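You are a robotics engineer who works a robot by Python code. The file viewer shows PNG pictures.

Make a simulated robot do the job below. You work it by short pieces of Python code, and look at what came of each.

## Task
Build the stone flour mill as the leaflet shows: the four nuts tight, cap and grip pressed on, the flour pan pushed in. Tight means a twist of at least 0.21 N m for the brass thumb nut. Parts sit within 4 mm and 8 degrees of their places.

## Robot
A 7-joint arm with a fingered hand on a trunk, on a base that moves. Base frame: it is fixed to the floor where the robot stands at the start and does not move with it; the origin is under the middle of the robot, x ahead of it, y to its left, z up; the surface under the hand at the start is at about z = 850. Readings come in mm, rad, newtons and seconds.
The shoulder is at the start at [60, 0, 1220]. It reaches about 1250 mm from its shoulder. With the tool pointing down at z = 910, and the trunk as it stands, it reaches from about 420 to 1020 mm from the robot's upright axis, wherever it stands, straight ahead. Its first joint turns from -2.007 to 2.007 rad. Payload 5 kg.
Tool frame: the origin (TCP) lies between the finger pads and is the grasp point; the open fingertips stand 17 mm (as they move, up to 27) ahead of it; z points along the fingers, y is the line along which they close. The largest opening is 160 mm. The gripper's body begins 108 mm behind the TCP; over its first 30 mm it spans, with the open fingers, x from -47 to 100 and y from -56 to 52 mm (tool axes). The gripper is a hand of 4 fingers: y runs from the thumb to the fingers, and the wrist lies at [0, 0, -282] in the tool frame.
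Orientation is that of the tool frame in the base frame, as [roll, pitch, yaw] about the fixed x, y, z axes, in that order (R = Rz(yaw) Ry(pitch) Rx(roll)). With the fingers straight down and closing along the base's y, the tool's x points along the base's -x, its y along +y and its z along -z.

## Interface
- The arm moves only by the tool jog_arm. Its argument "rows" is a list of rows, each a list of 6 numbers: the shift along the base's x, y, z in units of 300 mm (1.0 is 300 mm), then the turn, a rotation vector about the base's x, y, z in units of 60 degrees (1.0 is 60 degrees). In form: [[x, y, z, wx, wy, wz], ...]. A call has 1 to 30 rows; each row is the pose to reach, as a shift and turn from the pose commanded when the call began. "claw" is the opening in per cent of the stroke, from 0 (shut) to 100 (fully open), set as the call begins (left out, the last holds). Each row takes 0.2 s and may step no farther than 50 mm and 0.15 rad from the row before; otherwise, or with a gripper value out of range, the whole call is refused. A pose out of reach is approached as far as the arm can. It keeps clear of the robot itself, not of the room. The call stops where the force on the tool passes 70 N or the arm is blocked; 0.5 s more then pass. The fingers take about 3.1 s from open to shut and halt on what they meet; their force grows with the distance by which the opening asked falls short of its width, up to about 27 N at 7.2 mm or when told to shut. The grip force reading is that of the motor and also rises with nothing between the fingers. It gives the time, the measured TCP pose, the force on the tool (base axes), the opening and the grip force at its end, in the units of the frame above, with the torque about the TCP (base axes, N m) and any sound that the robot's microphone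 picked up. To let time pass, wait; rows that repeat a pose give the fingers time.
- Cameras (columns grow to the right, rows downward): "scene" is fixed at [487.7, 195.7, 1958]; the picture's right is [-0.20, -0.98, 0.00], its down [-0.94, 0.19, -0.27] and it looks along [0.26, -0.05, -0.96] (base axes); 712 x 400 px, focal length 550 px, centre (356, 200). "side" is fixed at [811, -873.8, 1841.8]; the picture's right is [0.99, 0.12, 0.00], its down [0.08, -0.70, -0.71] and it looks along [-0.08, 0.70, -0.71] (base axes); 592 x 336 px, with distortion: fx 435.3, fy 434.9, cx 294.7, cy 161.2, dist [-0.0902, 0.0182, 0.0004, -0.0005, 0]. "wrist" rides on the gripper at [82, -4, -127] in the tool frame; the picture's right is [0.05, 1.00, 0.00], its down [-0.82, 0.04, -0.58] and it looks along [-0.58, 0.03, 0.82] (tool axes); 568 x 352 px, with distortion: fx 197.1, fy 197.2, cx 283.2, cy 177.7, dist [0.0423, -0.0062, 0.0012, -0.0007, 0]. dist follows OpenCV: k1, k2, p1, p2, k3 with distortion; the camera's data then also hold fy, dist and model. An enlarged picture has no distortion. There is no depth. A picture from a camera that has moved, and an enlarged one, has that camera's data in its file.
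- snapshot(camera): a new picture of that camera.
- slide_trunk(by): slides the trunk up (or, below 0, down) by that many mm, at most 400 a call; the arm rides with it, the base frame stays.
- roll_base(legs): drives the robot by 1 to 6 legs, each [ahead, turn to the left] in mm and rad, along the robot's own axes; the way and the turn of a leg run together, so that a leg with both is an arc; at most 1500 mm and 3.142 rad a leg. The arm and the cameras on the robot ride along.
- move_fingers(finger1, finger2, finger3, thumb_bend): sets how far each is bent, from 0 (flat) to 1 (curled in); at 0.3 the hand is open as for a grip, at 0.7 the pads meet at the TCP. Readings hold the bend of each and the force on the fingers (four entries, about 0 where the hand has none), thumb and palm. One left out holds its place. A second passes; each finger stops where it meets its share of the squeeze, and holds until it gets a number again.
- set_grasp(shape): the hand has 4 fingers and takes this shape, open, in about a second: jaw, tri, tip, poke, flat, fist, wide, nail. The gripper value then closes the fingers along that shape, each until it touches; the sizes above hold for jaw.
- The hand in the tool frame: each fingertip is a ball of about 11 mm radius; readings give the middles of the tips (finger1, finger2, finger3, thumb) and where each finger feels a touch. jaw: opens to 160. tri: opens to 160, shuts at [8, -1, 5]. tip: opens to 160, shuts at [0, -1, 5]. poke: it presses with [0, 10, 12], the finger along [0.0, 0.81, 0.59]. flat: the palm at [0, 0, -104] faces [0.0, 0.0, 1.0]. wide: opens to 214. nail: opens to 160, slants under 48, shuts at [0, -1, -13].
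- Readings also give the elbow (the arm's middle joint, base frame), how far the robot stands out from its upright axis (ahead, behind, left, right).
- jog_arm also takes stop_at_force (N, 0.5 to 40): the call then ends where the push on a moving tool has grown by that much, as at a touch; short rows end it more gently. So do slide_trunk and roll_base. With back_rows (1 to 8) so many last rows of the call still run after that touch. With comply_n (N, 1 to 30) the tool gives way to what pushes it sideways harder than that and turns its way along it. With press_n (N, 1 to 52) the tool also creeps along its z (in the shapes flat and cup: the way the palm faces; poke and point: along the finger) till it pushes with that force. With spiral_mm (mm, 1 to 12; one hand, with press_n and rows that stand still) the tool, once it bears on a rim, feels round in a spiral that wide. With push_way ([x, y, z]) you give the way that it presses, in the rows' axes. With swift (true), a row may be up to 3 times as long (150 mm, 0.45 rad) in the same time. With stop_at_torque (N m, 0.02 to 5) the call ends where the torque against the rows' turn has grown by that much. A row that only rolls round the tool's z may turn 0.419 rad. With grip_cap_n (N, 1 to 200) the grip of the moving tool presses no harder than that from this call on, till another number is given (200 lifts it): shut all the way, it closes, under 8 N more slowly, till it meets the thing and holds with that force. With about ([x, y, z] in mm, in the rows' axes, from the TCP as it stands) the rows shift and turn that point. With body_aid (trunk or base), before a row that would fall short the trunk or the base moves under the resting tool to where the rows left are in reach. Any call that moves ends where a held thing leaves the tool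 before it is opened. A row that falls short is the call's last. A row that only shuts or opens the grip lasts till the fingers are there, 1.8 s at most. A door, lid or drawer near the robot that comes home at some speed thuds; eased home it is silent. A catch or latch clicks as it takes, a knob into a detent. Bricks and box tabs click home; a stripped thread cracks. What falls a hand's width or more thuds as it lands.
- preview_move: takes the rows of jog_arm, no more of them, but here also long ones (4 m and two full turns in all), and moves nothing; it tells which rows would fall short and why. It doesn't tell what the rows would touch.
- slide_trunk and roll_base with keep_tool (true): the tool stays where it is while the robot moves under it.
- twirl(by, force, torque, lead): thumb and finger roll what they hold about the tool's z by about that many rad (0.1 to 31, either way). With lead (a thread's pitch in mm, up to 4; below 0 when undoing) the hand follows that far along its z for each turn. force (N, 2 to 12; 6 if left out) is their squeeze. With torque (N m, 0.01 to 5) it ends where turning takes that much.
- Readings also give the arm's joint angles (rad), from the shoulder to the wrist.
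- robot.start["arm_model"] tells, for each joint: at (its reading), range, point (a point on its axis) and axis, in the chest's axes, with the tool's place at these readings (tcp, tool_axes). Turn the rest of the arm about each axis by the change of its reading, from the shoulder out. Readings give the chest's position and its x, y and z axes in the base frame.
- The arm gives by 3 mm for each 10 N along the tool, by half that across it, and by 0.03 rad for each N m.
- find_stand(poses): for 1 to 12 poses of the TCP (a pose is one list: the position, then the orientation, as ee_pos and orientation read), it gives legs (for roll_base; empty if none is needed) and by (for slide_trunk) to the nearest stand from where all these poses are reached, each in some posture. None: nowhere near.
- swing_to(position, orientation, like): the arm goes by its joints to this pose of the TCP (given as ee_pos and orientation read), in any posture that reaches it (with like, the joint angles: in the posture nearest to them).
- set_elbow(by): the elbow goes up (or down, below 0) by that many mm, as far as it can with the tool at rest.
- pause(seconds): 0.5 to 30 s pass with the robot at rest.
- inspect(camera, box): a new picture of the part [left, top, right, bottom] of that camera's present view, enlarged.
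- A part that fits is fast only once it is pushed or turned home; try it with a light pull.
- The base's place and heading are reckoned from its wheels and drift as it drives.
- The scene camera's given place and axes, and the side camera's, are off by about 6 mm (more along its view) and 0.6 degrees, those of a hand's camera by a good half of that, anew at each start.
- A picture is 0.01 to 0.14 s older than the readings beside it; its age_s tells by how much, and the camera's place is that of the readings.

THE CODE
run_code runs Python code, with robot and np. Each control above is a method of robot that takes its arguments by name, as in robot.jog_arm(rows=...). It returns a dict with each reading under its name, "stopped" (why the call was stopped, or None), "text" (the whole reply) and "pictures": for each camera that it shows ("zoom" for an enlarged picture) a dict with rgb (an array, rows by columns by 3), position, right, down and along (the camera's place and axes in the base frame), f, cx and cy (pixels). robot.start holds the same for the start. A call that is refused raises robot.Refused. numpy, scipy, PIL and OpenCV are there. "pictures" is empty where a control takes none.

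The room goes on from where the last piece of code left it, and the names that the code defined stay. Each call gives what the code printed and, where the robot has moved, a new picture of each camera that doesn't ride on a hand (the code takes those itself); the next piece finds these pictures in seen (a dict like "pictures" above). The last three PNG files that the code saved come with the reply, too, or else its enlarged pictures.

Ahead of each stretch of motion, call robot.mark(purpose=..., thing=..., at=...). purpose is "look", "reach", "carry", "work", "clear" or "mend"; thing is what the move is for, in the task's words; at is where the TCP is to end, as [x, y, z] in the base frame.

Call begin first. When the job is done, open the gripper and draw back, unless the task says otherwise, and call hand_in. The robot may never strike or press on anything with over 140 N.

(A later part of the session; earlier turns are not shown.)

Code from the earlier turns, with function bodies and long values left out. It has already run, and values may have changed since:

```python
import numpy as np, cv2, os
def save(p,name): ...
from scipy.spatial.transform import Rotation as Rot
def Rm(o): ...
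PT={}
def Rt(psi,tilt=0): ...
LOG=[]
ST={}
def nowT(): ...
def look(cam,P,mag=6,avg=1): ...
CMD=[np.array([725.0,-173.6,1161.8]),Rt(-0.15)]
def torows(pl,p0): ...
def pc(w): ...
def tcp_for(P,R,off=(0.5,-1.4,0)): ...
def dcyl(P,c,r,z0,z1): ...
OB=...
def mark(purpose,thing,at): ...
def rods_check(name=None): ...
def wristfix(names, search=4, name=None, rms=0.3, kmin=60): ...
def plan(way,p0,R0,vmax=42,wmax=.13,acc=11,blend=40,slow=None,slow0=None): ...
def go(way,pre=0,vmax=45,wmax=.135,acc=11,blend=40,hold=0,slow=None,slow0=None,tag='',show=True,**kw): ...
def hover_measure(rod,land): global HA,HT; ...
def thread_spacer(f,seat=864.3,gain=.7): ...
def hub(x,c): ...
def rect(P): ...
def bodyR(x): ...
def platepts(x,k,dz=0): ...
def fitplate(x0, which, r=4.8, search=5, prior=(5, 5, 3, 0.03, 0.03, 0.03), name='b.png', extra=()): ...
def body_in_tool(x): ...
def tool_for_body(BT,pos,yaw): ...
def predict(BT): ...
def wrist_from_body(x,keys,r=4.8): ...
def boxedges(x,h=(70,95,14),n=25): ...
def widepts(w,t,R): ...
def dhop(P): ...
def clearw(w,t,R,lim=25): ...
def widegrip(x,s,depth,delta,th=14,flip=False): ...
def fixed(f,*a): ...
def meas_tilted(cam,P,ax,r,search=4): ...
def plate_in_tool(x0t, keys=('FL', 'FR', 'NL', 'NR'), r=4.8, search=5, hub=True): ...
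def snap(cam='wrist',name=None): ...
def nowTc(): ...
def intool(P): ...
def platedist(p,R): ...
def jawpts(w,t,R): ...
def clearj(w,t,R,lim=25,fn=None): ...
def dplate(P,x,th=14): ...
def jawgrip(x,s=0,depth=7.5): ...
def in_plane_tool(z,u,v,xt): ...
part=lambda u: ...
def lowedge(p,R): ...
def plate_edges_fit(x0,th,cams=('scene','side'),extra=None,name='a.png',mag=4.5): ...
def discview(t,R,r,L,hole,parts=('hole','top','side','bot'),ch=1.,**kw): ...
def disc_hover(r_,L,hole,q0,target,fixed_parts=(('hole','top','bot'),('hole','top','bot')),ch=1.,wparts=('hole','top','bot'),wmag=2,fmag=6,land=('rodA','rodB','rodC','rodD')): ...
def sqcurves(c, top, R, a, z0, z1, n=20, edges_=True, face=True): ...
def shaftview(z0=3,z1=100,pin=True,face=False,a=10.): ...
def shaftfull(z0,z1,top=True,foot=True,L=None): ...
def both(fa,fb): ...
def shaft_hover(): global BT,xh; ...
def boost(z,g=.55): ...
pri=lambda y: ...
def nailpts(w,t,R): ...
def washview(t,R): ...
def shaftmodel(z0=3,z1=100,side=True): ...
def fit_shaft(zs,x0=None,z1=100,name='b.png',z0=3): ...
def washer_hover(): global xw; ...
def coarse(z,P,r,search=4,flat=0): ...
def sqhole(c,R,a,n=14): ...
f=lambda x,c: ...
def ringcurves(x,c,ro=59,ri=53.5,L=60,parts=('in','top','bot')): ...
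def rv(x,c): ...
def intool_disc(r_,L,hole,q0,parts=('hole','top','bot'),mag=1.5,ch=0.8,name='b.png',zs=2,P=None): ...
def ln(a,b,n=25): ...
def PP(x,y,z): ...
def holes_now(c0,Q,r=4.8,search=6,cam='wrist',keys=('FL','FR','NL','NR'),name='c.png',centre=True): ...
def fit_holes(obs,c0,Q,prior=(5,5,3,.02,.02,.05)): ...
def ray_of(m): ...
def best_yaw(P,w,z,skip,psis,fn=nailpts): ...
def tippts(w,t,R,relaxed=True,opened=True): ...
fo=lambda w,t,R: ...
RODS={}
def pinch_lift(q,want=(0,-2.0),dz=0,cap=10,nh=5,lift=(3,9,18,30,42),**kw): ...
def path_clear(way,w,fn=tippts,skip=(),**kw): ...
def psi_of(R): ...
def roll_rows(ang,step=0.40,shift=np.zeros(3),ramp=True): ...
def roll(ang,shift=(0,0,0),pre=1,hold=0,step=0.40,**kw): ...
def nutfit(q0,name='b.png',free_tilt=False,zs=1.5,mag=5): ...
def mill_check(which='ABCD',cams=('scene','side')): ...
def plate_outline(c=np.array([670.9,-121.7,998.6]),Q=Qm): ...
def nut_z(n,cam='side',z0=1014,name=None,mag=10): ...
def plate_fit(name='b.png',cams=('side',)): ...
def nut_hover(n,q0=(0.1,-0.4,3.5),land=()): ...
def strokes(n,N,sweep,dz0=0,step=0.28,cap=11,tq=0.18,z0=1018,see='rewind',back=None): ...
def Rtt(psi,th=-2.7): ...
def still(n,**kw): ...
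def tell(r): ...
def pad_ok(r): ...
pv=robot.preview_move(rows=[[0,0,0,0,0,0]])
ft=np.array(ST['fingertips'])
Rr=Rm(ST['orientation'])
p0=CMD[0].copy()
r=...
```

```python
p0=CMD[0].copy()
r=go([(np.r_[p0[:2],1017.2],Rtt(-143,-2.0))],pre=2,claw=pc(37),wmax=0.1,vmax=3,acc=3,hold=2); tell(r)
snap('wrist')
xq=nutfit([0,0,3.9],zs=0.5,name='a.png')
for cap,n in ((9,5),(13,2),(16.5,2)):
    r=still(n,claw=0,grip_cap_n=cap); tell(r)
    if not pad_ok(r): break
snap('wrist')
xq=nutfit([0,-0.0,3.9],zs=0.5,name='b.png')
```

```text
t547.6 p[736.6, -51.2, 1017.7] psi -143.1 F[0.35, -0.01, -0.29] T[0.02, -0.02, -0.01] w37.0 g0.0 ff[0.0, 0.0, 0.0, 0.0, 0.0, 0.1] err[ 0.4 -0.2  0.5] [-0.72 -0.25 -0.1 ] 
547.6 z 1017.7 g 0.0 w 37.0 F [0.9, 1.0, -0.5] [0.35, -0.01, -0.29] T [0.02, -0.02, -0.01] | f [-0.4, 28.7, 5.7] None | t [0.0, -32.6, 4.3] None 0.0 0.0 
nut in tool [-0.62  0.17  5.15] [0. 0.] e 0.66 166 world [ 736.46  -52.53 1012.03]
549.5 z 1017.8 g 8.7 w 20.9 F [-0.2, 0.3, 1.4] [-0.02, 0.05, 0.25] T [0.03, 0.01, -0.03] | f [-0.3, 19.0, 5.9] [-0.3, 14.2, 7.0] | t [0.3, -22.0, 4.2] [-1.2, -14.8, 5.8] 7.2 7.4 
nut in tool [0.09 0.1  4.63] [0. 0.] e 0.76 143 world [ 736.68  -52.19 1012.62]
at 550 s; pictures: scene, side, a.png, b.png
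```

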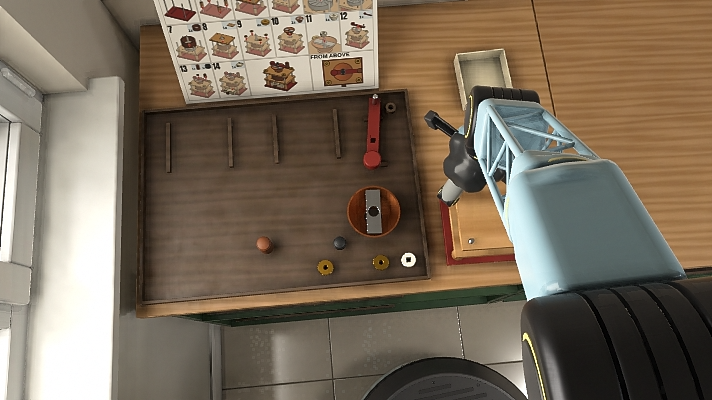

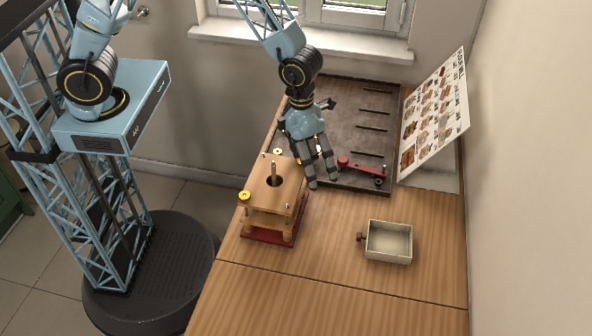

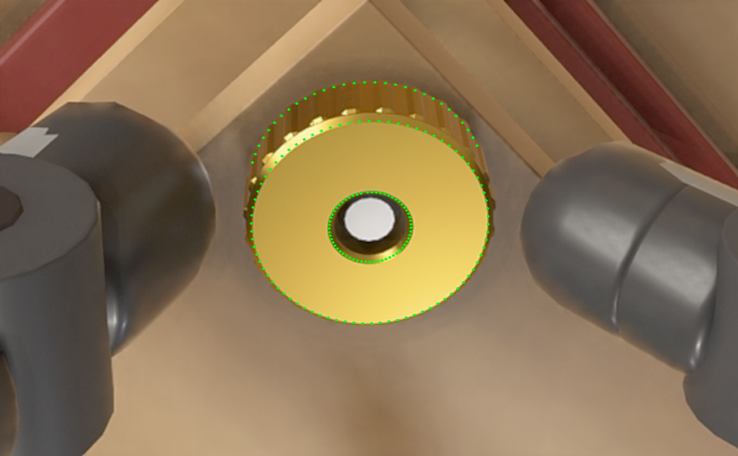

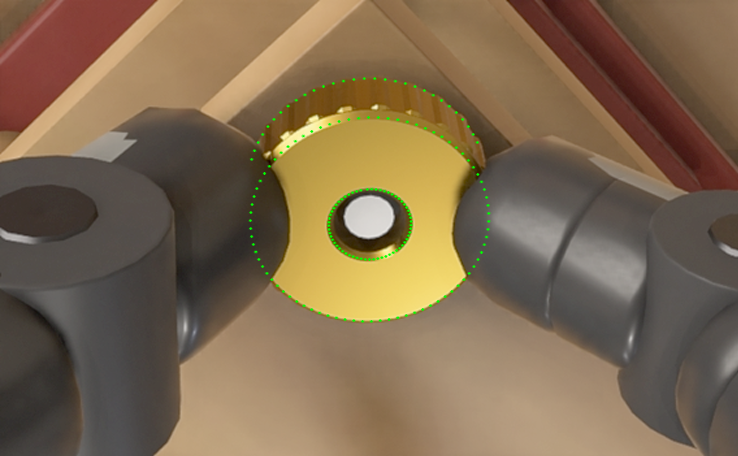

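```python
for cap,n in ((13,2),(17,2),(20,2)):
    r=still(n,claw=0,grip_cap_n=cap); tell(r)
    if r['ee_pos'][2]>1019.3 or r['grip_force']<cap-3: break
else:
    r,a=roll(-0.5,pre=0,step=0.045,stop_at_torque=0.26); tell(r)
snap('wrist')
xq=nutfit([0,-0.0,3.9],zs=0.5,name='b.png')
```

```text
550.1 z 1017.6 g 13.0 w 20.1 F [0.2, -0.2, -0.6] [-0.2, -0.35, 0.08] T [-0.04, 0.01, -0.01] | f [-0.3, 19.0, 5.9] [-0.6, 14.1, 7.1] | t [0.0, -22.2, 4.4] [-0.2, -15.7, 6.8] 10.9 10.7 
550.6 z 1017.8 g 16.3 w 19.7 F [-0.3, 0.5, -0.2] [-0.47, -0.3, 0.1] T [-0.02, 0.0, -0.04] | f [-0.1, 18.3, 5.9] [-0.7, 14.3, 6.7] | t [0.0, -22.2, 4.4] [0.6, -14.2, 5.6] 13.9 13.9 
551.1 z 1018.1 g 19.9 w 19.3 F [-0.8, 0.7, 2.1] [-0.29, -0.29, 0.65] T [0.0, -0.01, -0.02] | f [-0.1, 18.3, 5.9] [-0.4, 14.0, 8.7] | t [0.0, -22.2, 4.4] [0.3, -16.3, 5.7] 16.8 16.6 
 t554.2 p[736.8, -53.3, 1024.4] psi -162.2 F[-4.4, -1.1, 1.4] T[0.06, 0.07, 0.07] w17.1 g19.9 ff[0.0, 13.3, 0.0, 0.0, 17.9, 0.0] STOP: stopped in row 9: the torque grew by the amount asked; the commanded pose is now the measured one touch: [-, [0.1, 12.1, 15.5], -, [-0.5, -16.2, 14.2]] | stopped in row 9: the torque grew by the amount asked; the commanded pose is now the measured one
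   turned -0.33 q [-0.335, 0.503, -0.496, 2.051, 0.325, 0.651, 0.892]
554.2 z 1024.4 g 19.9 w 17.1 F [-4.4, -1.1, 1.4] None T [0.06, 0.07, 0.07] | f [0.6, 14.3, 5.5] [0.1, 12.1, 15.5] | t [-0.7, -15.4, 0.8] [-0.5, -16.2, 14.2] 13.3 17.9 stopped in row 9: the torque grew by the amount asked; the commanded pose is now the measured one
nut in tool [ 2.92 -1.95  4.02] [ 0. -0.] e 0.76 81 world [ 738.09  -50.34 1019.31]
at 554 s; pictures: scene, side, b.png
```

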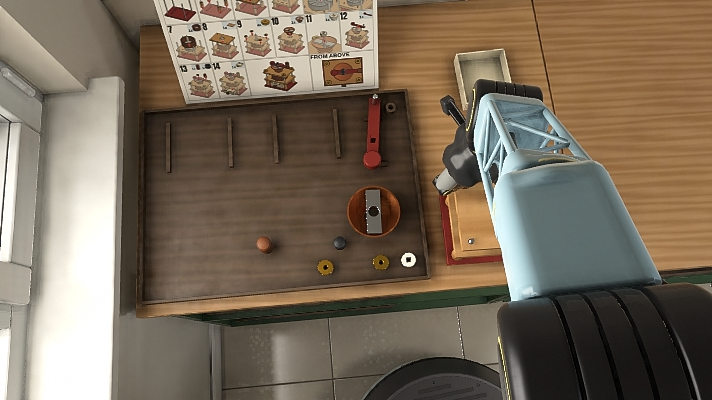

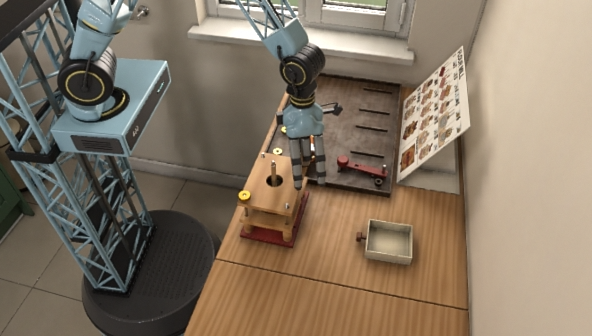

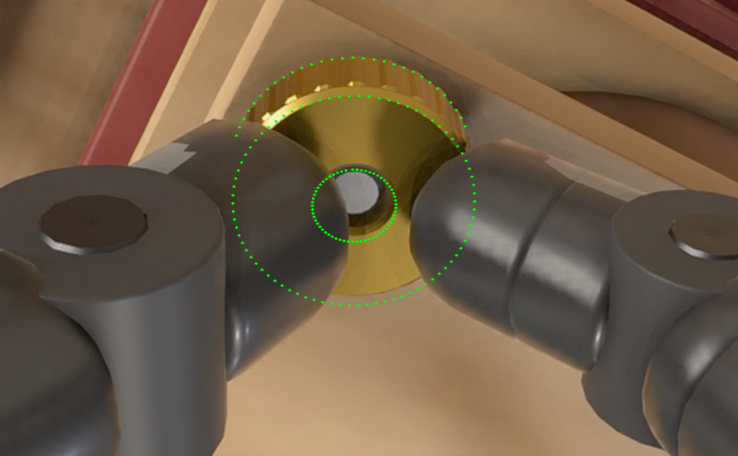

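```python
def sync(apply=True):
    ft=np.array(ST['fingertips']); out=[]
    for k in range(5):
        d=np.ones(3)*(k-2)*0.2
        pv=robot.preview_move(rows=[np.r_[d/300,0,0,0].tolist()])
        out.append(np.array(pv['fingertips at the last pose, as now bent (base frame)'])-d)
    W=np.mean(out,0)
    A=ft-ft.mean(0); B_=W-W.mean(0)
    Rf,_=Rot.align_vectors(B_,A); Rf=Rf.as_matrix()
    p=np.mean((W-ft@CMD[1].T)[[1,3]],0)
    print('sync: p-CMD',np.round(p-CMD[0],2),'rot',np.round(Rot.from_matrix(Rf@CMD[1].T).as_rotvec()*57.3,2))
    if apply: CMD[0]=p
    return p,Rf
print(CMD[0],psi_of(CMD[1])); sync()
nut_z('B',z0=1013.3); nut_z('D',z0=1013.6)
OB['nutB']=fixed(dcyl,RODS['B'][:2],15,998,1013.6)
print([(p,m,k,i) for p,m,k,i in best_yaw(PT['nut2'],41,876.5,['nut2'],range(-4,24,3),fn=fo)])
print([(p,m,k,i) for p,m,k,i in best_yaw(PT['nut2'],41,876.5,['nut2'],range(-4,24,3),fn=tippts)])
R2=Rt(8)
tg=tcp_for([PT['nut2'][0],PT['nut2'][1],887.],R2,off=(0,-1.2,0))
p0=CMD[0].copy()
way=[(np.array([p0[0],p0[1],1050.]),None),(np.array([745,20,1062.]),Rt(-120)),(np.array([tg[0]+5,tg[1]-10,975.]),R2),(tg+[0,0,45],None),(tg,None)]
path_clear(way,41,blend=30,skip=('nutB','rodB'),fn=fo)
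```

```text
[ 736.18  -51.   1017.2 ] -162.17658798517937
sync: p-CMD [ 1.3  -2.2   5.57] rot [ 0.08 -1.29 -0.46]
nut B top z 1013.83 [-0. -0.] e 0.65 31
nut D top z 1013.75 [-0.  0.] e 0.73 139
[(-4, 3.6, 'grip', 3), (-1, 7.1, 'rimF', 2), (2, 8.8, 'rimF', 2), (5, 12.1, 'rimF', 2), (8, 11.5, 'cap', 0), (11, 9.7, 'cap', 0), (14, 8.0, 'cap', 0), (17, 6.3, 'cap', 0), (20, 4.7, 'cap', 0), (23, 3.1, 'cap', 0)]
[(-4, -11.9, 'rimF', 12), (-1, -12.1, 'rimF', 12), (2, -7.4, 'rimF', 12), (5, -2.7, 'rimF', 12), (8, 1.9, 'rimF', 12), (11, 6.3, 'rimF', 12), (14, 8.0, 'cap', 0), (17, 6.3, 'cap', 0), (20, 1.9, 'rimF', 13), (23, -2.4, 'rimF', 13)]
28 {'mill': (19.6, 1, [737.0, -53.0, 1035.0]), 'rimF': (16.2, 1, [654.0, 227.0, 887.0]), 'nut2': (6.2, 1, [654.0, 227.0, 887.0]), 'cap': (12.6, 0, [654.0, 227.0, 887.0]), 'grip': (29.5, 3, [654.0, 227.0, 887.0])}
at 554 s; pictures: scene, side, 1352_zoom.png, 1353_zoom.png, 1354_zoom.png
```

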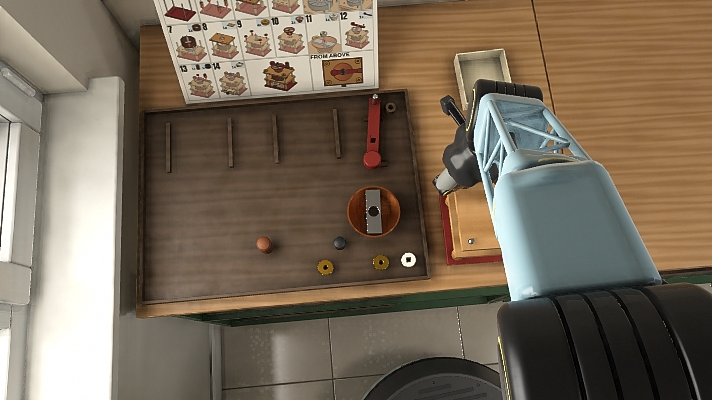

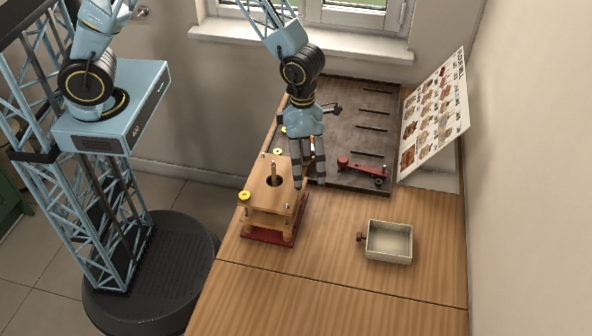

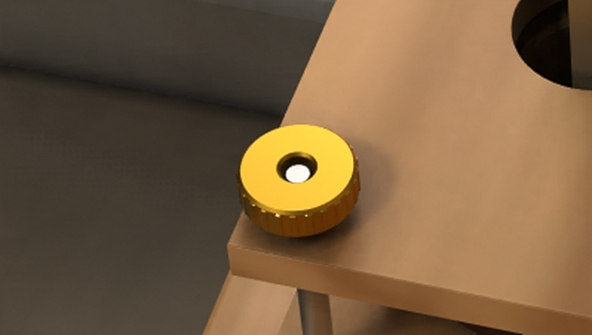

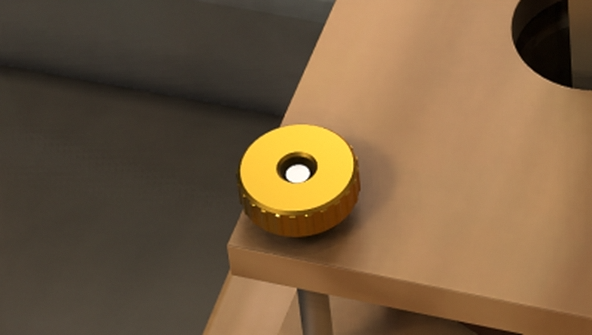

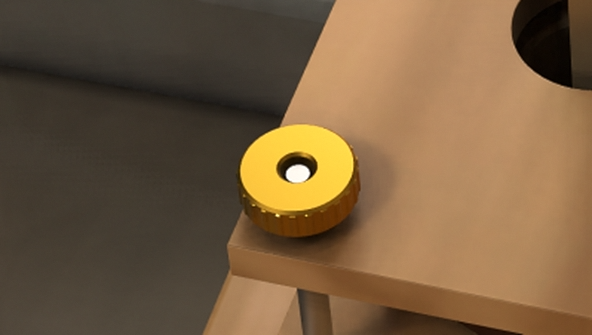

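```python
def sync_R():
    Rn=Rm(ST['orientation'])@Rot.from_euler('y',0.38,degrees=True).as_matrix()
    print('sync_R',np.round(Rot.from_matrix(Rn@CMD[1].T).as_rotvec()*57.3,2)); CMD[1]=Rn
sync_R()
R2=Rt(11)
tg=tcp_for([PT['nut2'][0],PT['nut2'][1],887.],R2,off=(0,-1.2,0))
p0=CMD[0].copy()
way=[(np.array([p0[0],p0[1],1048.]),None),(np.array([745,20,1058.]),Rt(-120)),(np.array([tg[0]+5,tg[1]-10,965.]),R2),(tg+[0,0,40],None),(tg,None)]
path_clear(way,41,blend=30,skip=('nutB','rodB'),fn=fo,wmax=0.148,slow=(25,14))
mark('reach','thumb nut',[tg[0],tg[1],877])
r=go(way,pre=2,claw=pc(41),blend=30,wmax=0.148,slow=(25,14))
snap('wrist','a.png')
wristfix(['nut3','bear'],kmin=45)
xq=nutfit(intool(np.array(PT['nut2'])),zs=0.5)
print(intool(np.array(PT['nut2'])))
```

```text
sync_R [-0.12 -0.32  0.01]
26 {'mill': (19.9, 1, [737.0, -53.0, 1035.0]), 'nut2': (6.2, 1, [654.0, 227.0, 887.0]), 'cap': (11.1, 0, [654.0, 227.0, 887.0]), 'rimF': (14.7, 1, [654.0, 227.0, 887.0])}
 t561.5 p[653.9, 228.1, 886.5] psi 10.9 F[-0.3, 0.5, -0.6] T[-0.01, -0.04, 0.0] w42.1 g0.0 ff[0.0, 0.0, 0.0, 0.1, 0.1, 0.0] err[ 0.2  1.  -0.5] [ 0.24 -0.48 -0.08] 
wrist nut3 [-0.79 -2.36] r 4.49 e 0.35 k 64
wrist bear [-0.51 -3.27] r 14.19 e 0.37 k 61
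fix from [] [0. 0. 0.] [0. 0. 0.] cost 0.0 true-cmd [ 0.27 -1.07 -0.05]
nut in tool [ 0.65 -1.2  13.68] [-0. -0.] e 0.42 151 world [653.61 224.79 873.27]
[ 0.17 -0.1  13.77]
at 561 s; pictures: scene, side, a.png, b.png
```

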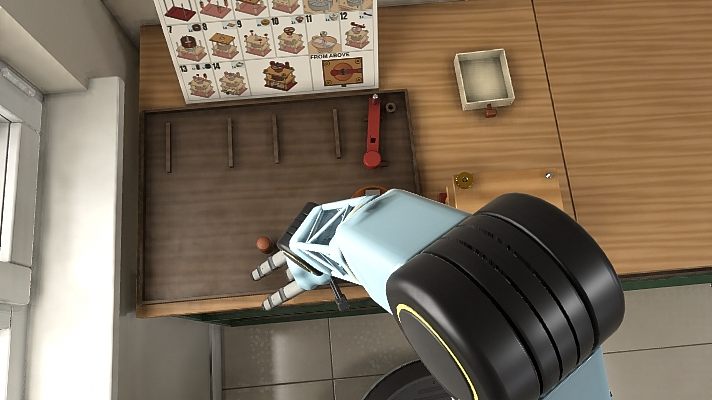

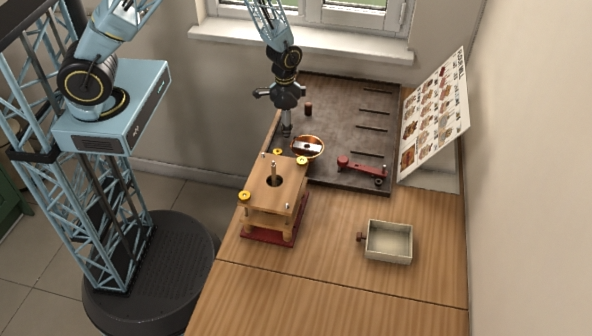

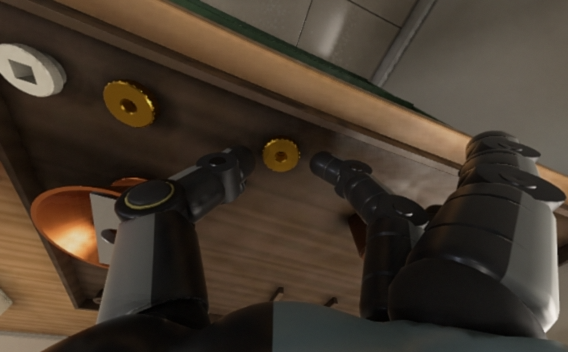

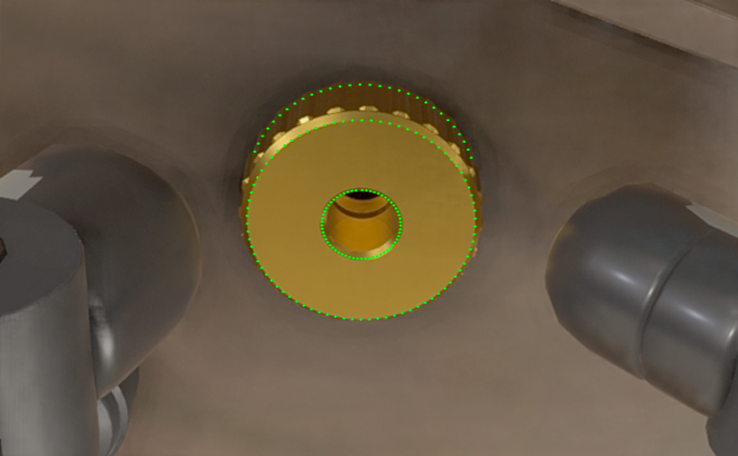

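```python
d=CMD[1]@np.array([0.6,0,0]); d[2]=-9.8
r=go([(CMD[0]+d,None)],vmax=4.5,acc=3,stop_at_force=3)
assert not r['stopped']
r=pinch_lift([0,-1.2],want=(0,-1.2),cap=10,nh=4); tell(r)
snap('wrist','a.png')
xq=nutfit([0,-0.5,3.8],zs=0.5)
OB.pop('nut2',None)
for psi in (70,85,100,115):
    print(psi,clearj(41,np.r_[RODS['A'][:2],1017.5],Rt(psi),lim=30,fn=tippts))
for psi in (-45,-55,-62):
    print(psi,clearj(41,np.r_[RODS['A'][:2],1017.5],Rt(psi),lim=30,fn=tippts))
RA=Rt(105)
hov=tcp_for(RODS['A']+[0,0,5+18.8+0.5],RA,off=(0.1,-0.4,0))
way=[(np.array([645,150,1025.]),Rt(40)),(np.array([627,0,1058.]),RA),(hov+[0,0,15],None),(hov,None)]
path_clear(way,30,blend=25)
print(robot.preview_move(rows=torows(plan(way,CMD[0].copy(),CMD[1].copy(),blend=30),CMD[0].copy()))['text'][:300])
```

```text
t562.5 p[653.6, 227.2, 876.7] psi 10.9 F[0.2, 0.0, 0.4] T[0.02, -0.01, 0.02] w42.1 g0.1 ff[0.0, 0.0, 0.0, 0.0, 0.0, 0.0] err[ 0.5  0.2 -0.5] [ 0.13 -0.5  -0.08] 
 t565.4 p[652.8, 229.3, 919.4] psi 10.9 F[0.6, -0.1, -0.3] T[0.0, 0.0, -0.01] w24.9 g9.6 ff[0.0, 8.4, 0.0, 0.0, 8.6, 0.0] touch: [-, [-0.1, 14.6, 5.9], -, [0.0, -13.9, 4.4]]
565.4 z 919.4 g 9.6 w 24.9 F [0.6, -0.1, -0.3] None T [0.0, 0.0, -0.01] | f [-0.7, 23.5, 5.7] [-0.1, 14.6, 5.9] | t [0.5, -23.6, 4.2] [0.0, -13.9, 4.4] 8.4 8.6 
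nut in tool [1.12 0.87 1.88] [-0. -0.] e 0.50 129 world [651.37 227.83 918.5 ]
70 {'rodA': (14.6, 1), 'mill': (1.2, 0)}
85 {'rodA': (14.6, 1), 'mill': (1.2, 0)}
100 {'rodA': (14.6, 1), 'mill': (1.2, 0)}
115 {'rodA': (14.6, 1), 'mill': (1.3, 0)}
-45 {'rodA': (14.6, 1), 'mill': (2.2, 0)}
-55 {'rodA': (14.6, 1), 'mill': (1.6, 1), 'nutB': (20.1, 13)}
-62 {'rodA': (14.6, 1), 'rodB': (19.1, 13), 'mill': (1.1, 1), 'nutB': (8.1, 13)}
17 {'rodA': (16.1, 1, [627.0, -37.0, 1035.0]), 'mill': (18.9, 0, [627.0, -37.0, 1035.0])}
every row is in reach
fingertips at the last pose, as now bent (base frame): [[542.0, -90.0, 1031.0], [604.0, -43.0, 1029.0], [527.0, -32.0, 1031.0], [650.0, -31.0, 1031.0]]
at 565 s; pictures: scene, side, a.png, b.png
```

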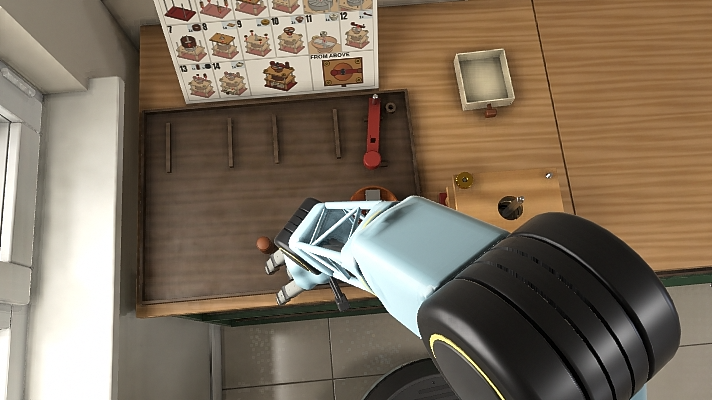

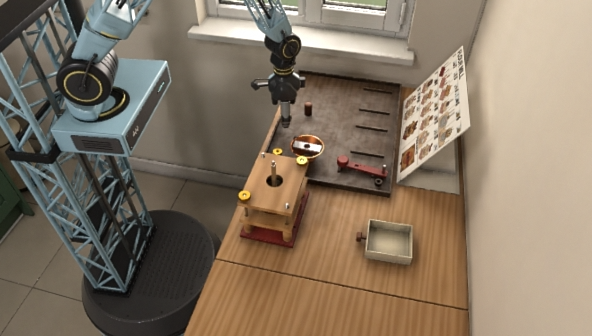

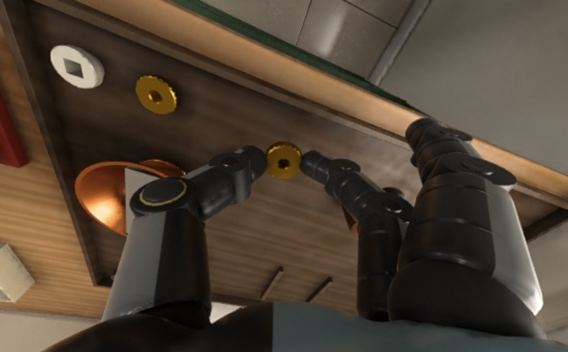

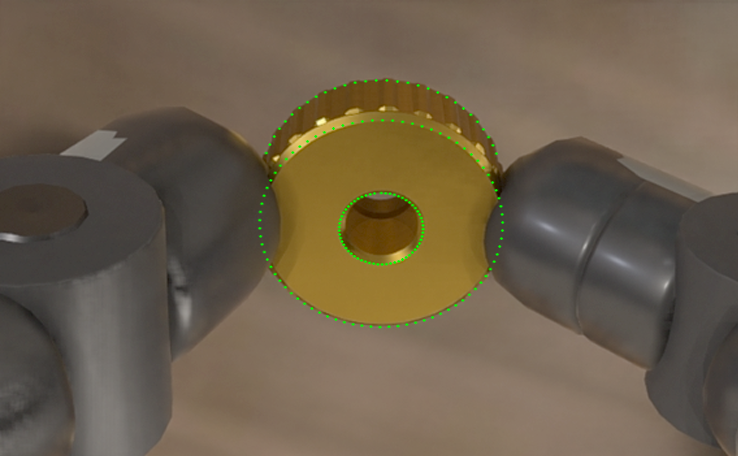

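```python
hov=tcp_for(RODS['A']+[0,0,5+18.8+0.5],RA,off=(0.1,0.7,0))
way=[(np.array([645,150,1025.]),Rt(40)),(np.array([627,0,1058.]),RA),(hov+[0,0,15],None),(hov,None)]
mark('carry','thumb nut',[hov[0],hov[1],1021])
r=go(way,blend=25,slow=(20,10),hold=1); print(r['joint angles'],r["joints allow a turn about the tool's z of"])
PT['plC']=np.array([671.08,-121.3,998.55])
res=nut_hover('A',q0=(0.1,0.7,3.6),land=('nut3','bear','plC'))
```

```text
t569.4 p[626.6, -35.7, 1034.2] psi 104.4 F[0.6, 0.4, -0.4] T[-0.03, 0.03, 0.0] w24.9 g10.0 ff[0.0, 8.5, 0.0, 0.0, 8.5, 0.1] err[-1.1  1.5 -1.1] [ 0.29  0.23 -0.57] touch: [-, [-0.4, 14.4, 6.4], -, [0.3, -14.2, 4.1]]
[0.925, 0.466, 0.983, 2.304, -0.635, 0.672, -2.868] [6.283, -0.698]
wrist nut3 [-0.16  0.28] r 4.60 e 0.23 k 31
wrist bear [14.07  8.6 ] r 27.23 e 0.40 k 18
wrist plC [ 1.07 -1.09] r 22.63 e 0.41 k 35
fix from [] [0. 0. 0.] [0. 0. 0.] cost 0.0 true-cmd [ 0.16  0.38 -0.38]
nut in tool [0.47 0.89 3.3 ] [ 0. -0.] e 0.67 145 world [ 627.09  -37.48 1031.62]
wrist: top-rod [ 0.06  0.   20.63]
fixed: top-rod [-0.1  -0.14 20.66] e 0.46 196
at 569 s; pictures: scene, side, c.png, b.png, a.png
```

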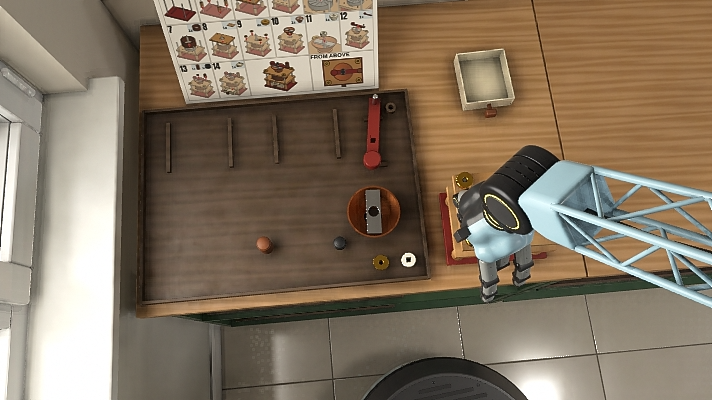

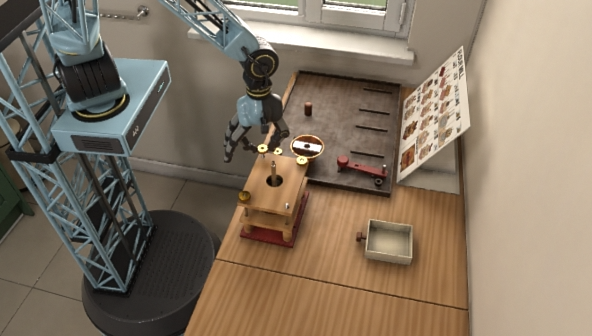

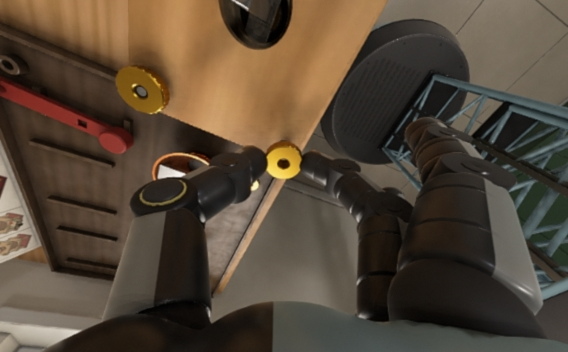

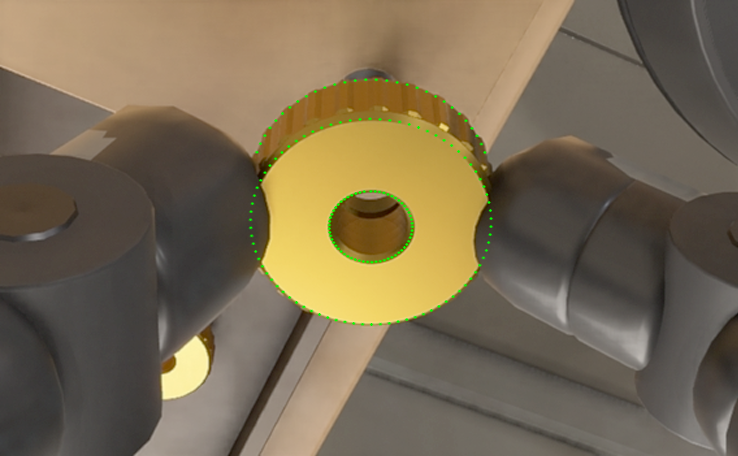

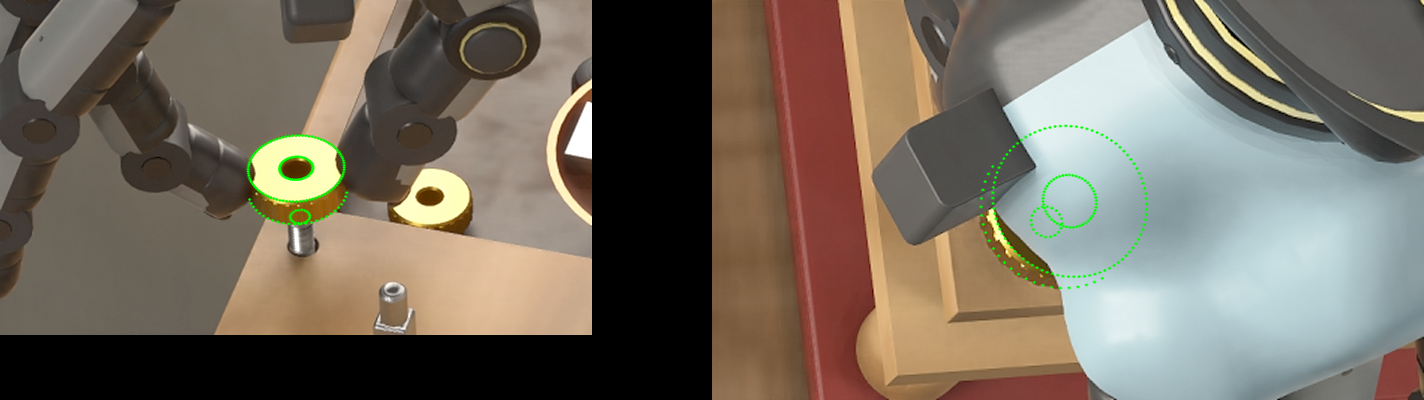

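```python
p0=CMD[0].copy()
a_=p0+[0,0,-3]; b_=a_+[0,0,-14.5]
r=go([(a_,None),(b_,None)],vmax=2.5,acc=2,blend=0.3,stop_at_force=3)
assert r['stopped']
CMD[0]=np.array([b_[0],b_[1],r['ee_pos'][2]]); CMD[1]=RA.copy(); sync()
zA0=nut_z('A',z0=1018.5,name='a.png')
assert zA0<1020
mark('work','thumb nut',[RODS['A'][0],RODS['A'][1],1017.5])
sh=np.r_[(CMD[1]@np.array([0.2,0.8,0]))[:2],-0.5]
r,a=roll(-2.8,pre=1,step=0.25,shift=sh,stop_at_torque=0.2); tell(r)
turnA=-a
assert not r['stopped']
dz=1017.9-CMD[0][2]; print('dz',dz)
turnA+=strokes('A',3,2.8,dz0=dz,z0=zA0-0.56)
print(turnA); tell(LOG[-1])
snap('wrist','c.png'); xq=nutfit([0,-0.4,1.5],zs=0.7)
```

```text
t571.6 p[627.6, -36.9, 1021.3] psi 104.9 F[1.0, 0.1, -0.1] T[-0.01, 0.02, -0.02] w25.2 g9.5 ff[0.1, 9.1, 0.1, 0.1, 9.5, 0.1] err[-0.1  0.3  3.5] [ 0.22  0.27 -0.11] STOP: stopped in row 8: the force on the tool changed by as much as was asked; the commanded pose now lies on the row's line, as far along as the tool got touch: [-, [-0.4, 15.2, 5.9], -, [0.1, -13.7, 3.8]] | stopped in row 8: the force on the tool changed by as much as was asked; the commanded pose now lies on the row's line, as far along as the tool got
sync: p-CMD [ 0.19  0.7  -0.05] rot [-0.29  0.18 -0.15]
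nut A top z 1018.64 [0. 0.] e 0.47 119
 t574.5 p[626.7, -36.7, 1019.9] psi -55.8 F[-0.7, -1.1, 0.5] T[0.01, -0.03, 0.02] w25.1 g10.3 ff[0.0, 8.9, 0.0, 0.1, 9.5, 0.0] touch: [-, [-0.3, 14.7, 6.2], -, [0.5, -14.2, 4.1]]
   turned -2.80 q [0.34, 0.321, 0.291, 2.318, -0.19, 0.517, -0.494]
574.5 z 1019.9 g 10.3 w 25.1 F [-0.7, -1.1, 0.5] None T [0.01, -0.03, 0.02] | f [-0.7, 23.5, 5.7] [-0.3, 14.7, 6.2] | t [0.5, -23.6, 4.2] [0.5, -14.2, 4.1] 8.9 9.5 
dz -2.8500000000000227
 t577.1 p[627.6, -38.1, 1017.8] psi 105.0 F[0.2, -0.1, 0.0] T[0.01, -0.02, 0.01] w40.6 g0.0 ff[0.0, 0.1, 0.0, 0.0, 0.0, 0.0] 
   turned 2.80 q [0.93, 0.518, 0.997, 2.314, -0.733, 0.668, -2.789]
nut A top z 1018.10 [0. 0.] e 0.50 138
 t581.1 p[627.3, -37.1, 1016.5] psi -55.9 F[-0.8, 2.1, 0.3] T[0.02, -0.05, 0.01] w26.7 g11.2 ff[0.0, 9.5, 0.0, 0.0, 8.5, 0.1] touch: [-, [1.3, 14.9, 6.4], -, [-0.7, -14.4, 4.3]]
   turned -2.80 q [0.34, 0.326, 0.29, 2.323, -0.192, 0.503, -0.494]
 t584.6 p[627.3, -37.3, 1016.5] psi 104.9 F[0.3, -0.1, 0.4] T[-0.02, 0.01, 0.01] w41.5 g0.0 ff[0.1, 0.0, 0.0, 0.1, 0.0, 0.0] 
   turned 2.80 q [0.927, 0.518, 0.991, 2.314, -0.733, 0.667, -2.789]
nut A top z 1017.52 [0.01 0.  ] e 0.47 139
 t588.4 p[627.7, -36.4, 1017.1] psi -56.0 F[-0.3, 1.2, -0.4] T[0.06, -0.06, 0.01] w25.4 g11.9 ff[0.0, 9.4, 0.0, 0.1, 8.4, 0.0] touch: [-, [0.3, 14.8, 6.1], -, [-1.8, -14.9, 4.1]]
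   turned -2.80 q [0.339, 0.328, 0.29, 2.32, -0.187, 0.51, -0.494]
 t591.9 p[627.1, -37.2, 1018.8] psi 104.8 F[1.0, 0.8, -0.1] T[-0.02, -0.04, 0.02] w39.5 g0.0 ff[0.1, 0.1, 0.0, 0.0, 0.1, 0.0] 
   turned 2.80 q [0.925, 0.518, 0.99, 2.313, -0.728, 0.668, -2.789]
nut A top z 1016.99 [0. 0.] e 0.49 139
 t595.9 p[628.3, -36.5, 1017.9] psi -55.8 F[1.8, -0.3, 1.0] T[0.01, -0.03, 0.05] w25.4 g11.1 ff[0.1, 10.1, 0.0, 0.0, 8.2, 0.0] touch: [-, [-1.0, 13.9, 6.2], -, [2.6, -16.1, 4.4]]
   turned -2.80 q [0.332, 0.326, 0.283, 2.323, -0.19, 0.501, -0.492]
11.2
595.9 z 1017.9 g 11.1 w 25.4 F [1.8, -0.3, 1.0] None T [0.01, -0.03, 0.05] | f [-0.1, 22.2, 6.3] [-1.0, 13.9, 6.2] | t [0.4, -25.1, 4.7] [2.6, -16.1, 4.4] 10.1 8.2 
nut in tool [-0.3  -0.06  1.23] [-0.  0.] e 0.51 121 world [ 626.86  -37.74 1016.04]
at 596 s; pictures: scene, side, a.png, c.png, b.png
```

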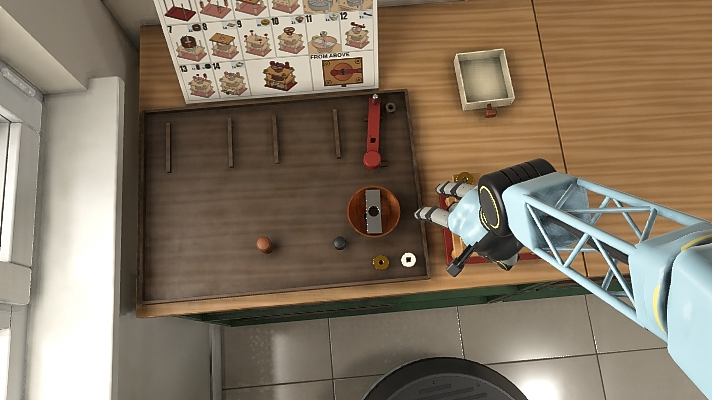

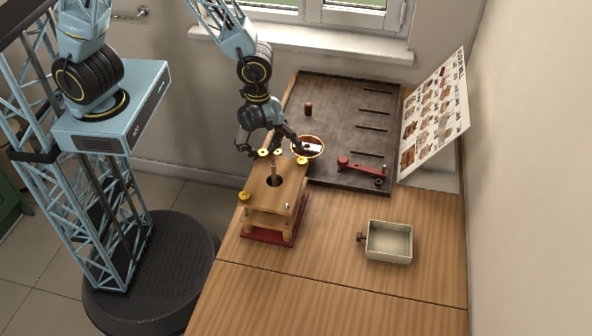

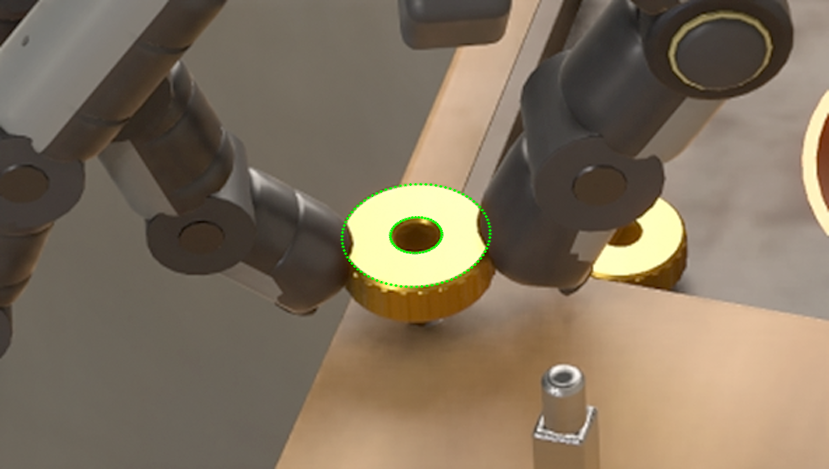

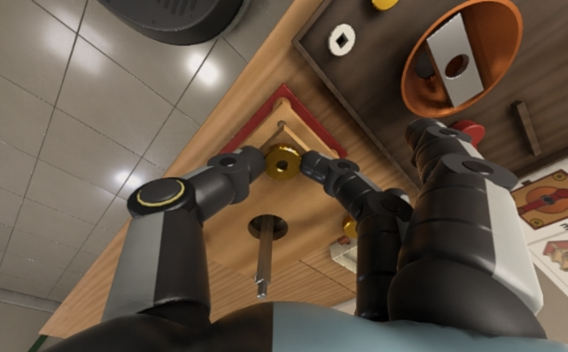

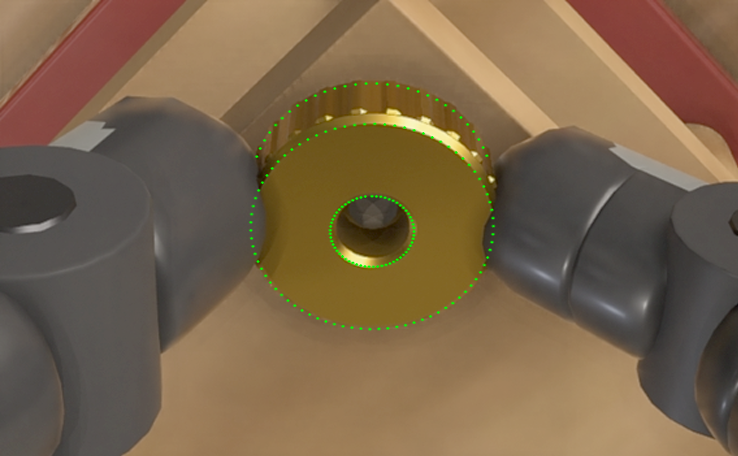

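```python
turnA+=strokes('A',5,2.8,dz0=0,z0=1016.4)
print(turnA); tell(LOG[-1])
snap('wrist','c.png'); xq=nutfit([0,-0.2,3.6],zs=0.5)
nut_z('A',z0=1013.6,name='a.png')
```

```text
t599.5 p[627.5, -37.4, 1019.3] psi 104.9 F[0.0, -0.2, -0.4] T[-0.01, -0.01, -0.01] w40.7 g0.1 ff[0.0, 0.0, 0.1, 0.0, 0.1, 0.1] 
   turned 2.80 q [0.925, 0.515, 0.99, 2.313, -0.728, 0.665, -2.793]
nut A top z 1016.44 [0. 0.] e 0.49 139
 t603.5 p[626.8, -36.5, 1017.0] psi -56.0 F[1.7, -0.5, 0.0] T[0.02, 0.0, 0.05] w25.3 g10.8 ff[0.0, 10.2, 0.0, 0.0, 10.1, 0.0] touch: [-, [-0.3, 13.8, 6.3], -, [0.2, -14.3, 4.1]]
   turned -2.80 q [0.332, 0.328, 0.283, 2.321, -0.183, 0.504, -0.499]
 t607.1 p[626.7, -37.6, 1017.5] psi 104.9 F[-0.2, -0.1, 0.5] T[0.0, -0.01, 0.0] w40.0 g0.1 ff[0.0, 0.0, 0.0, 0.1, 0.0, 0.1] 
   turned 2.80 q [0.925, 0.515, 0.986, 2.313, -0.723, 0.663, -2.8]
nut A top z 1015.90 [0. 0.] e 0.47 132
 t611.1 p[627.1, -37.0, 1017.8] psi -55.9 F[-1.1, -1.3, 0.3] T[0.01, -0.04, 0.05] w25.2 g10.6 ff[0.0, 9.7, 0.1, 0.0, 10.9, 0.0] touch: [-, [1.0, 15.4, 5.6], -, [-0.9, -15.1, 3.6]]
   turned -2.80 q [0.33, 0.328, 0.281, 2.321, -0.18, 0.504, -0.504]
 t614.9 p[626.6, -37.5, 1017.8] psi 104.8 F[0.0, 0.5, 0.0] T[-0.01, 0.0, 0.0] w40.4 g0.0 ff[0.0, 0.0, 0.1, 0.0, 0.1, 0.0] 
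   turned 2.80 q [0.918, 0.51, 0.979, 2.314, -0.719, 0.66, -2.796]
nut A top z 1015.29 [0. 0.] e 0.51 138
 t619.4 p[627.2, -37.0, 1017.5] psi -55.8 F[2.8, -0.4, -0.1] T[0.0, -0.02, 0.05] w24.2 g10.7 ff[0.0, 8.8, 0.0, 0.1, 7.1, 0.0] touch: [-, [1.5, 15.7, 5.0], -, [-1.3, -14.4, 3.7]]
   turned -2.80 q [0.328, 0.328, 0.279, 2.318, -0.178, 0.51, -0.506]
 t623.2 p[626.7, -36.9, 1017.9] psi 104.8 F[0.6, -0.2, 0.5] T[0.02, 0.02, 0.01] w40.7 g0.1 ff[0.1, 0.0, 0.1, 0.0, 0.1, 0.1] 
   turned 2.80 q [0.922, 0.511, 0.983, 2.311, -0.712, 0.663, -2.805]
nut A top z 1014.77 [0. 0.] e 0.50 138
 t627.2 p[626.4, -37.0, 1018.3] psi -56.0 F[-0.9, -0.5, -0.2] T[-0.03, 0.04, 0.04] w25.1 g10.8 ff[0.0, 9.3, 0.0, 0.1, 9.6, 0.0] touch: [-, [-1.0, 15.1, 6.7], -, [1.2, -13.5, 6.4]]
   turned -2.80 q [0.326, 0.323, 0.278, 2.321, -0.182, 0.508, -0.501]
 t631.1 p[627.6, -35.6, 1020.0] psi 104.8 F[0.7, -0.6, -0.6] T[0.02, -0.03, -0.01] w39.3 g0.1 ff[0.0, 0.0, 0.0, 0.0, 0.0, 0.1] 
   turned 2.80 q [0.916, 0.506, 0.977, 2.314, -0.714, 0.66, -2.8]
nut A top z 1014.09 [0. 0.] e 0.47 139
 t635.1 p[628.4, -36.8, 1019.6] psi -55.9 F[0.6, -0.2, -0.4] T[0.01, 0.03, 0.04] w24.4 g10.8 ff[0.0, 10.2, 0.1, 0.1, 9.9, 0.1] touch: [-, [0.9, 14.0, 6.4], -, [-0.1, -15.0, 6.4]]
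   turned -2.80 q [0.318, 0.325, 0.271, 2.32, -0.187, 0.51, -0.494]
25.2
635.1 z 1019.6 g 10.8 w 24.4 F [0.6, -0.2, -0.4] None T [0.01, 0.03, 0.04] | f [0.4, 22.4, 6.1] [0.9, 14.0, 6.4] | t [-0.1, -25.1, 3.8] [-0.1, -15.0, 6.4] 10.2 9.9 
nut in tool [-0.08  0.13  5.28] [-0.  0.] e 0.57 116 world [ 628.04  -36.03 1013.42]
nut A top z 1013.62 [-0.  0.] e 0.50 116
at 635 s; pictures: scene, side, c.png, b.png, a.png
```

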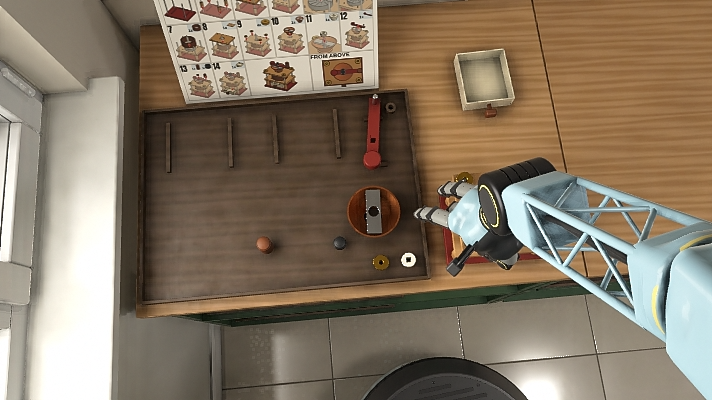

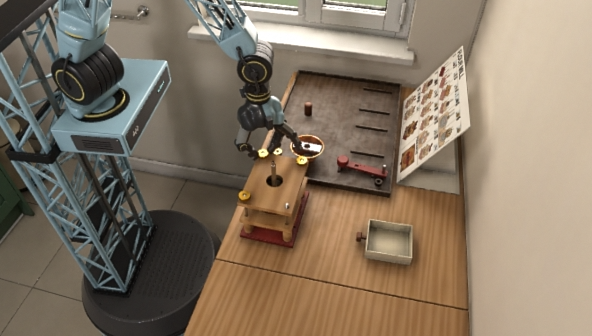

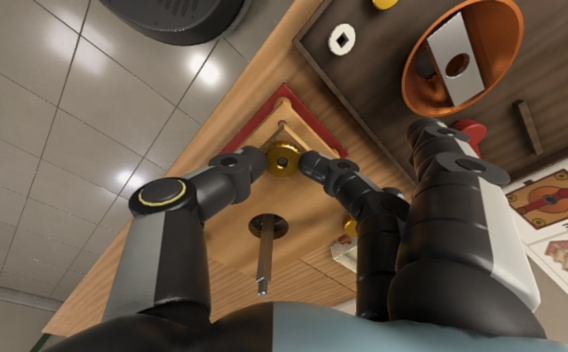

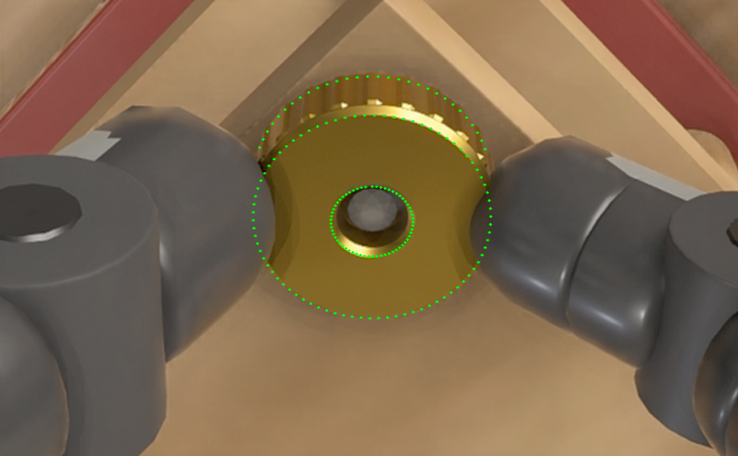

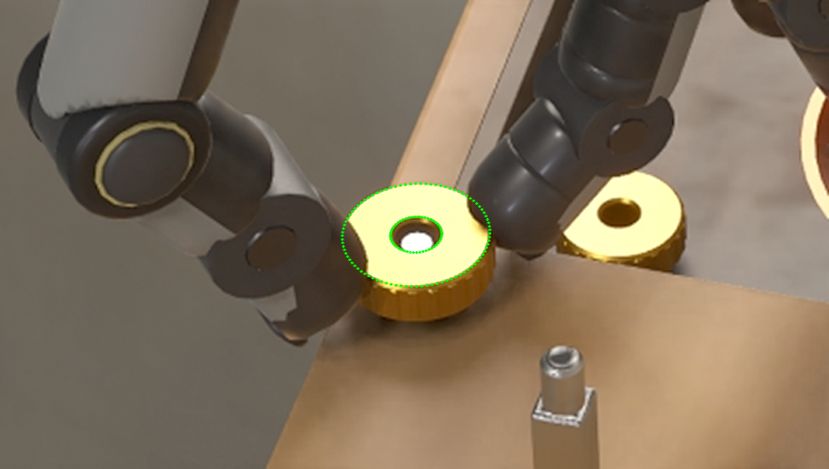

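```python
print(CMD[0]); sync(apply=False)
r,a=roll(2.6,pre=2,claw=pc(39),shift=(0,0,-0.9),hold=1); tell(r)
snap('wrist'); xq=nutfit([0,0,3.8],zs=0.7,name='a.png')
nut_z('A',z0=1013.6)
print(nowTc()[0])
z=look('side',np.r_[RODS['A'][:2],1010],10,avg=2); save(boost(z),'b.png')
```

```text
[ 627.16  -36.91 1017.9 ]
sync: p-CMD [-0.36 -0.35 -0.05] rot [ 0.9   0.16 -0.09]
 t638.8 p[627.0, -37.1, 1017.4] psi 93.5 F[0.9, 0.6, -0.3] T[-0.02, 0.0, -0.02] w38.9 g0.1 ff[0.0, 0.1, 0.1, 0.0, 0.1, 0.1] 
   turned 2.60 q [0.881, 0.487, 0.932, 2.313, -0.675, 0.641, -2.642]
638.8 z 1017.4 g 0.1 w 38.9 F [0.9, 0.6, -0.3] None T [-0.02, 0.0, -0.02] | f [0.3, 30.1, 6.1] None | t [0.4, -31.9, 4.2] None 0.1 0.1 
nut in tool [-0.18  0.29  4.67] [ 0. -0.] e 0.70 150 world [ 627.22  -36.24 1012.79]
nut A top z 1013.62 [0. 0.] e 0.51 137
[ 627.54  -36.41 1017.46]
at 639 s; pictures: scene, side, a.png, b.png
```

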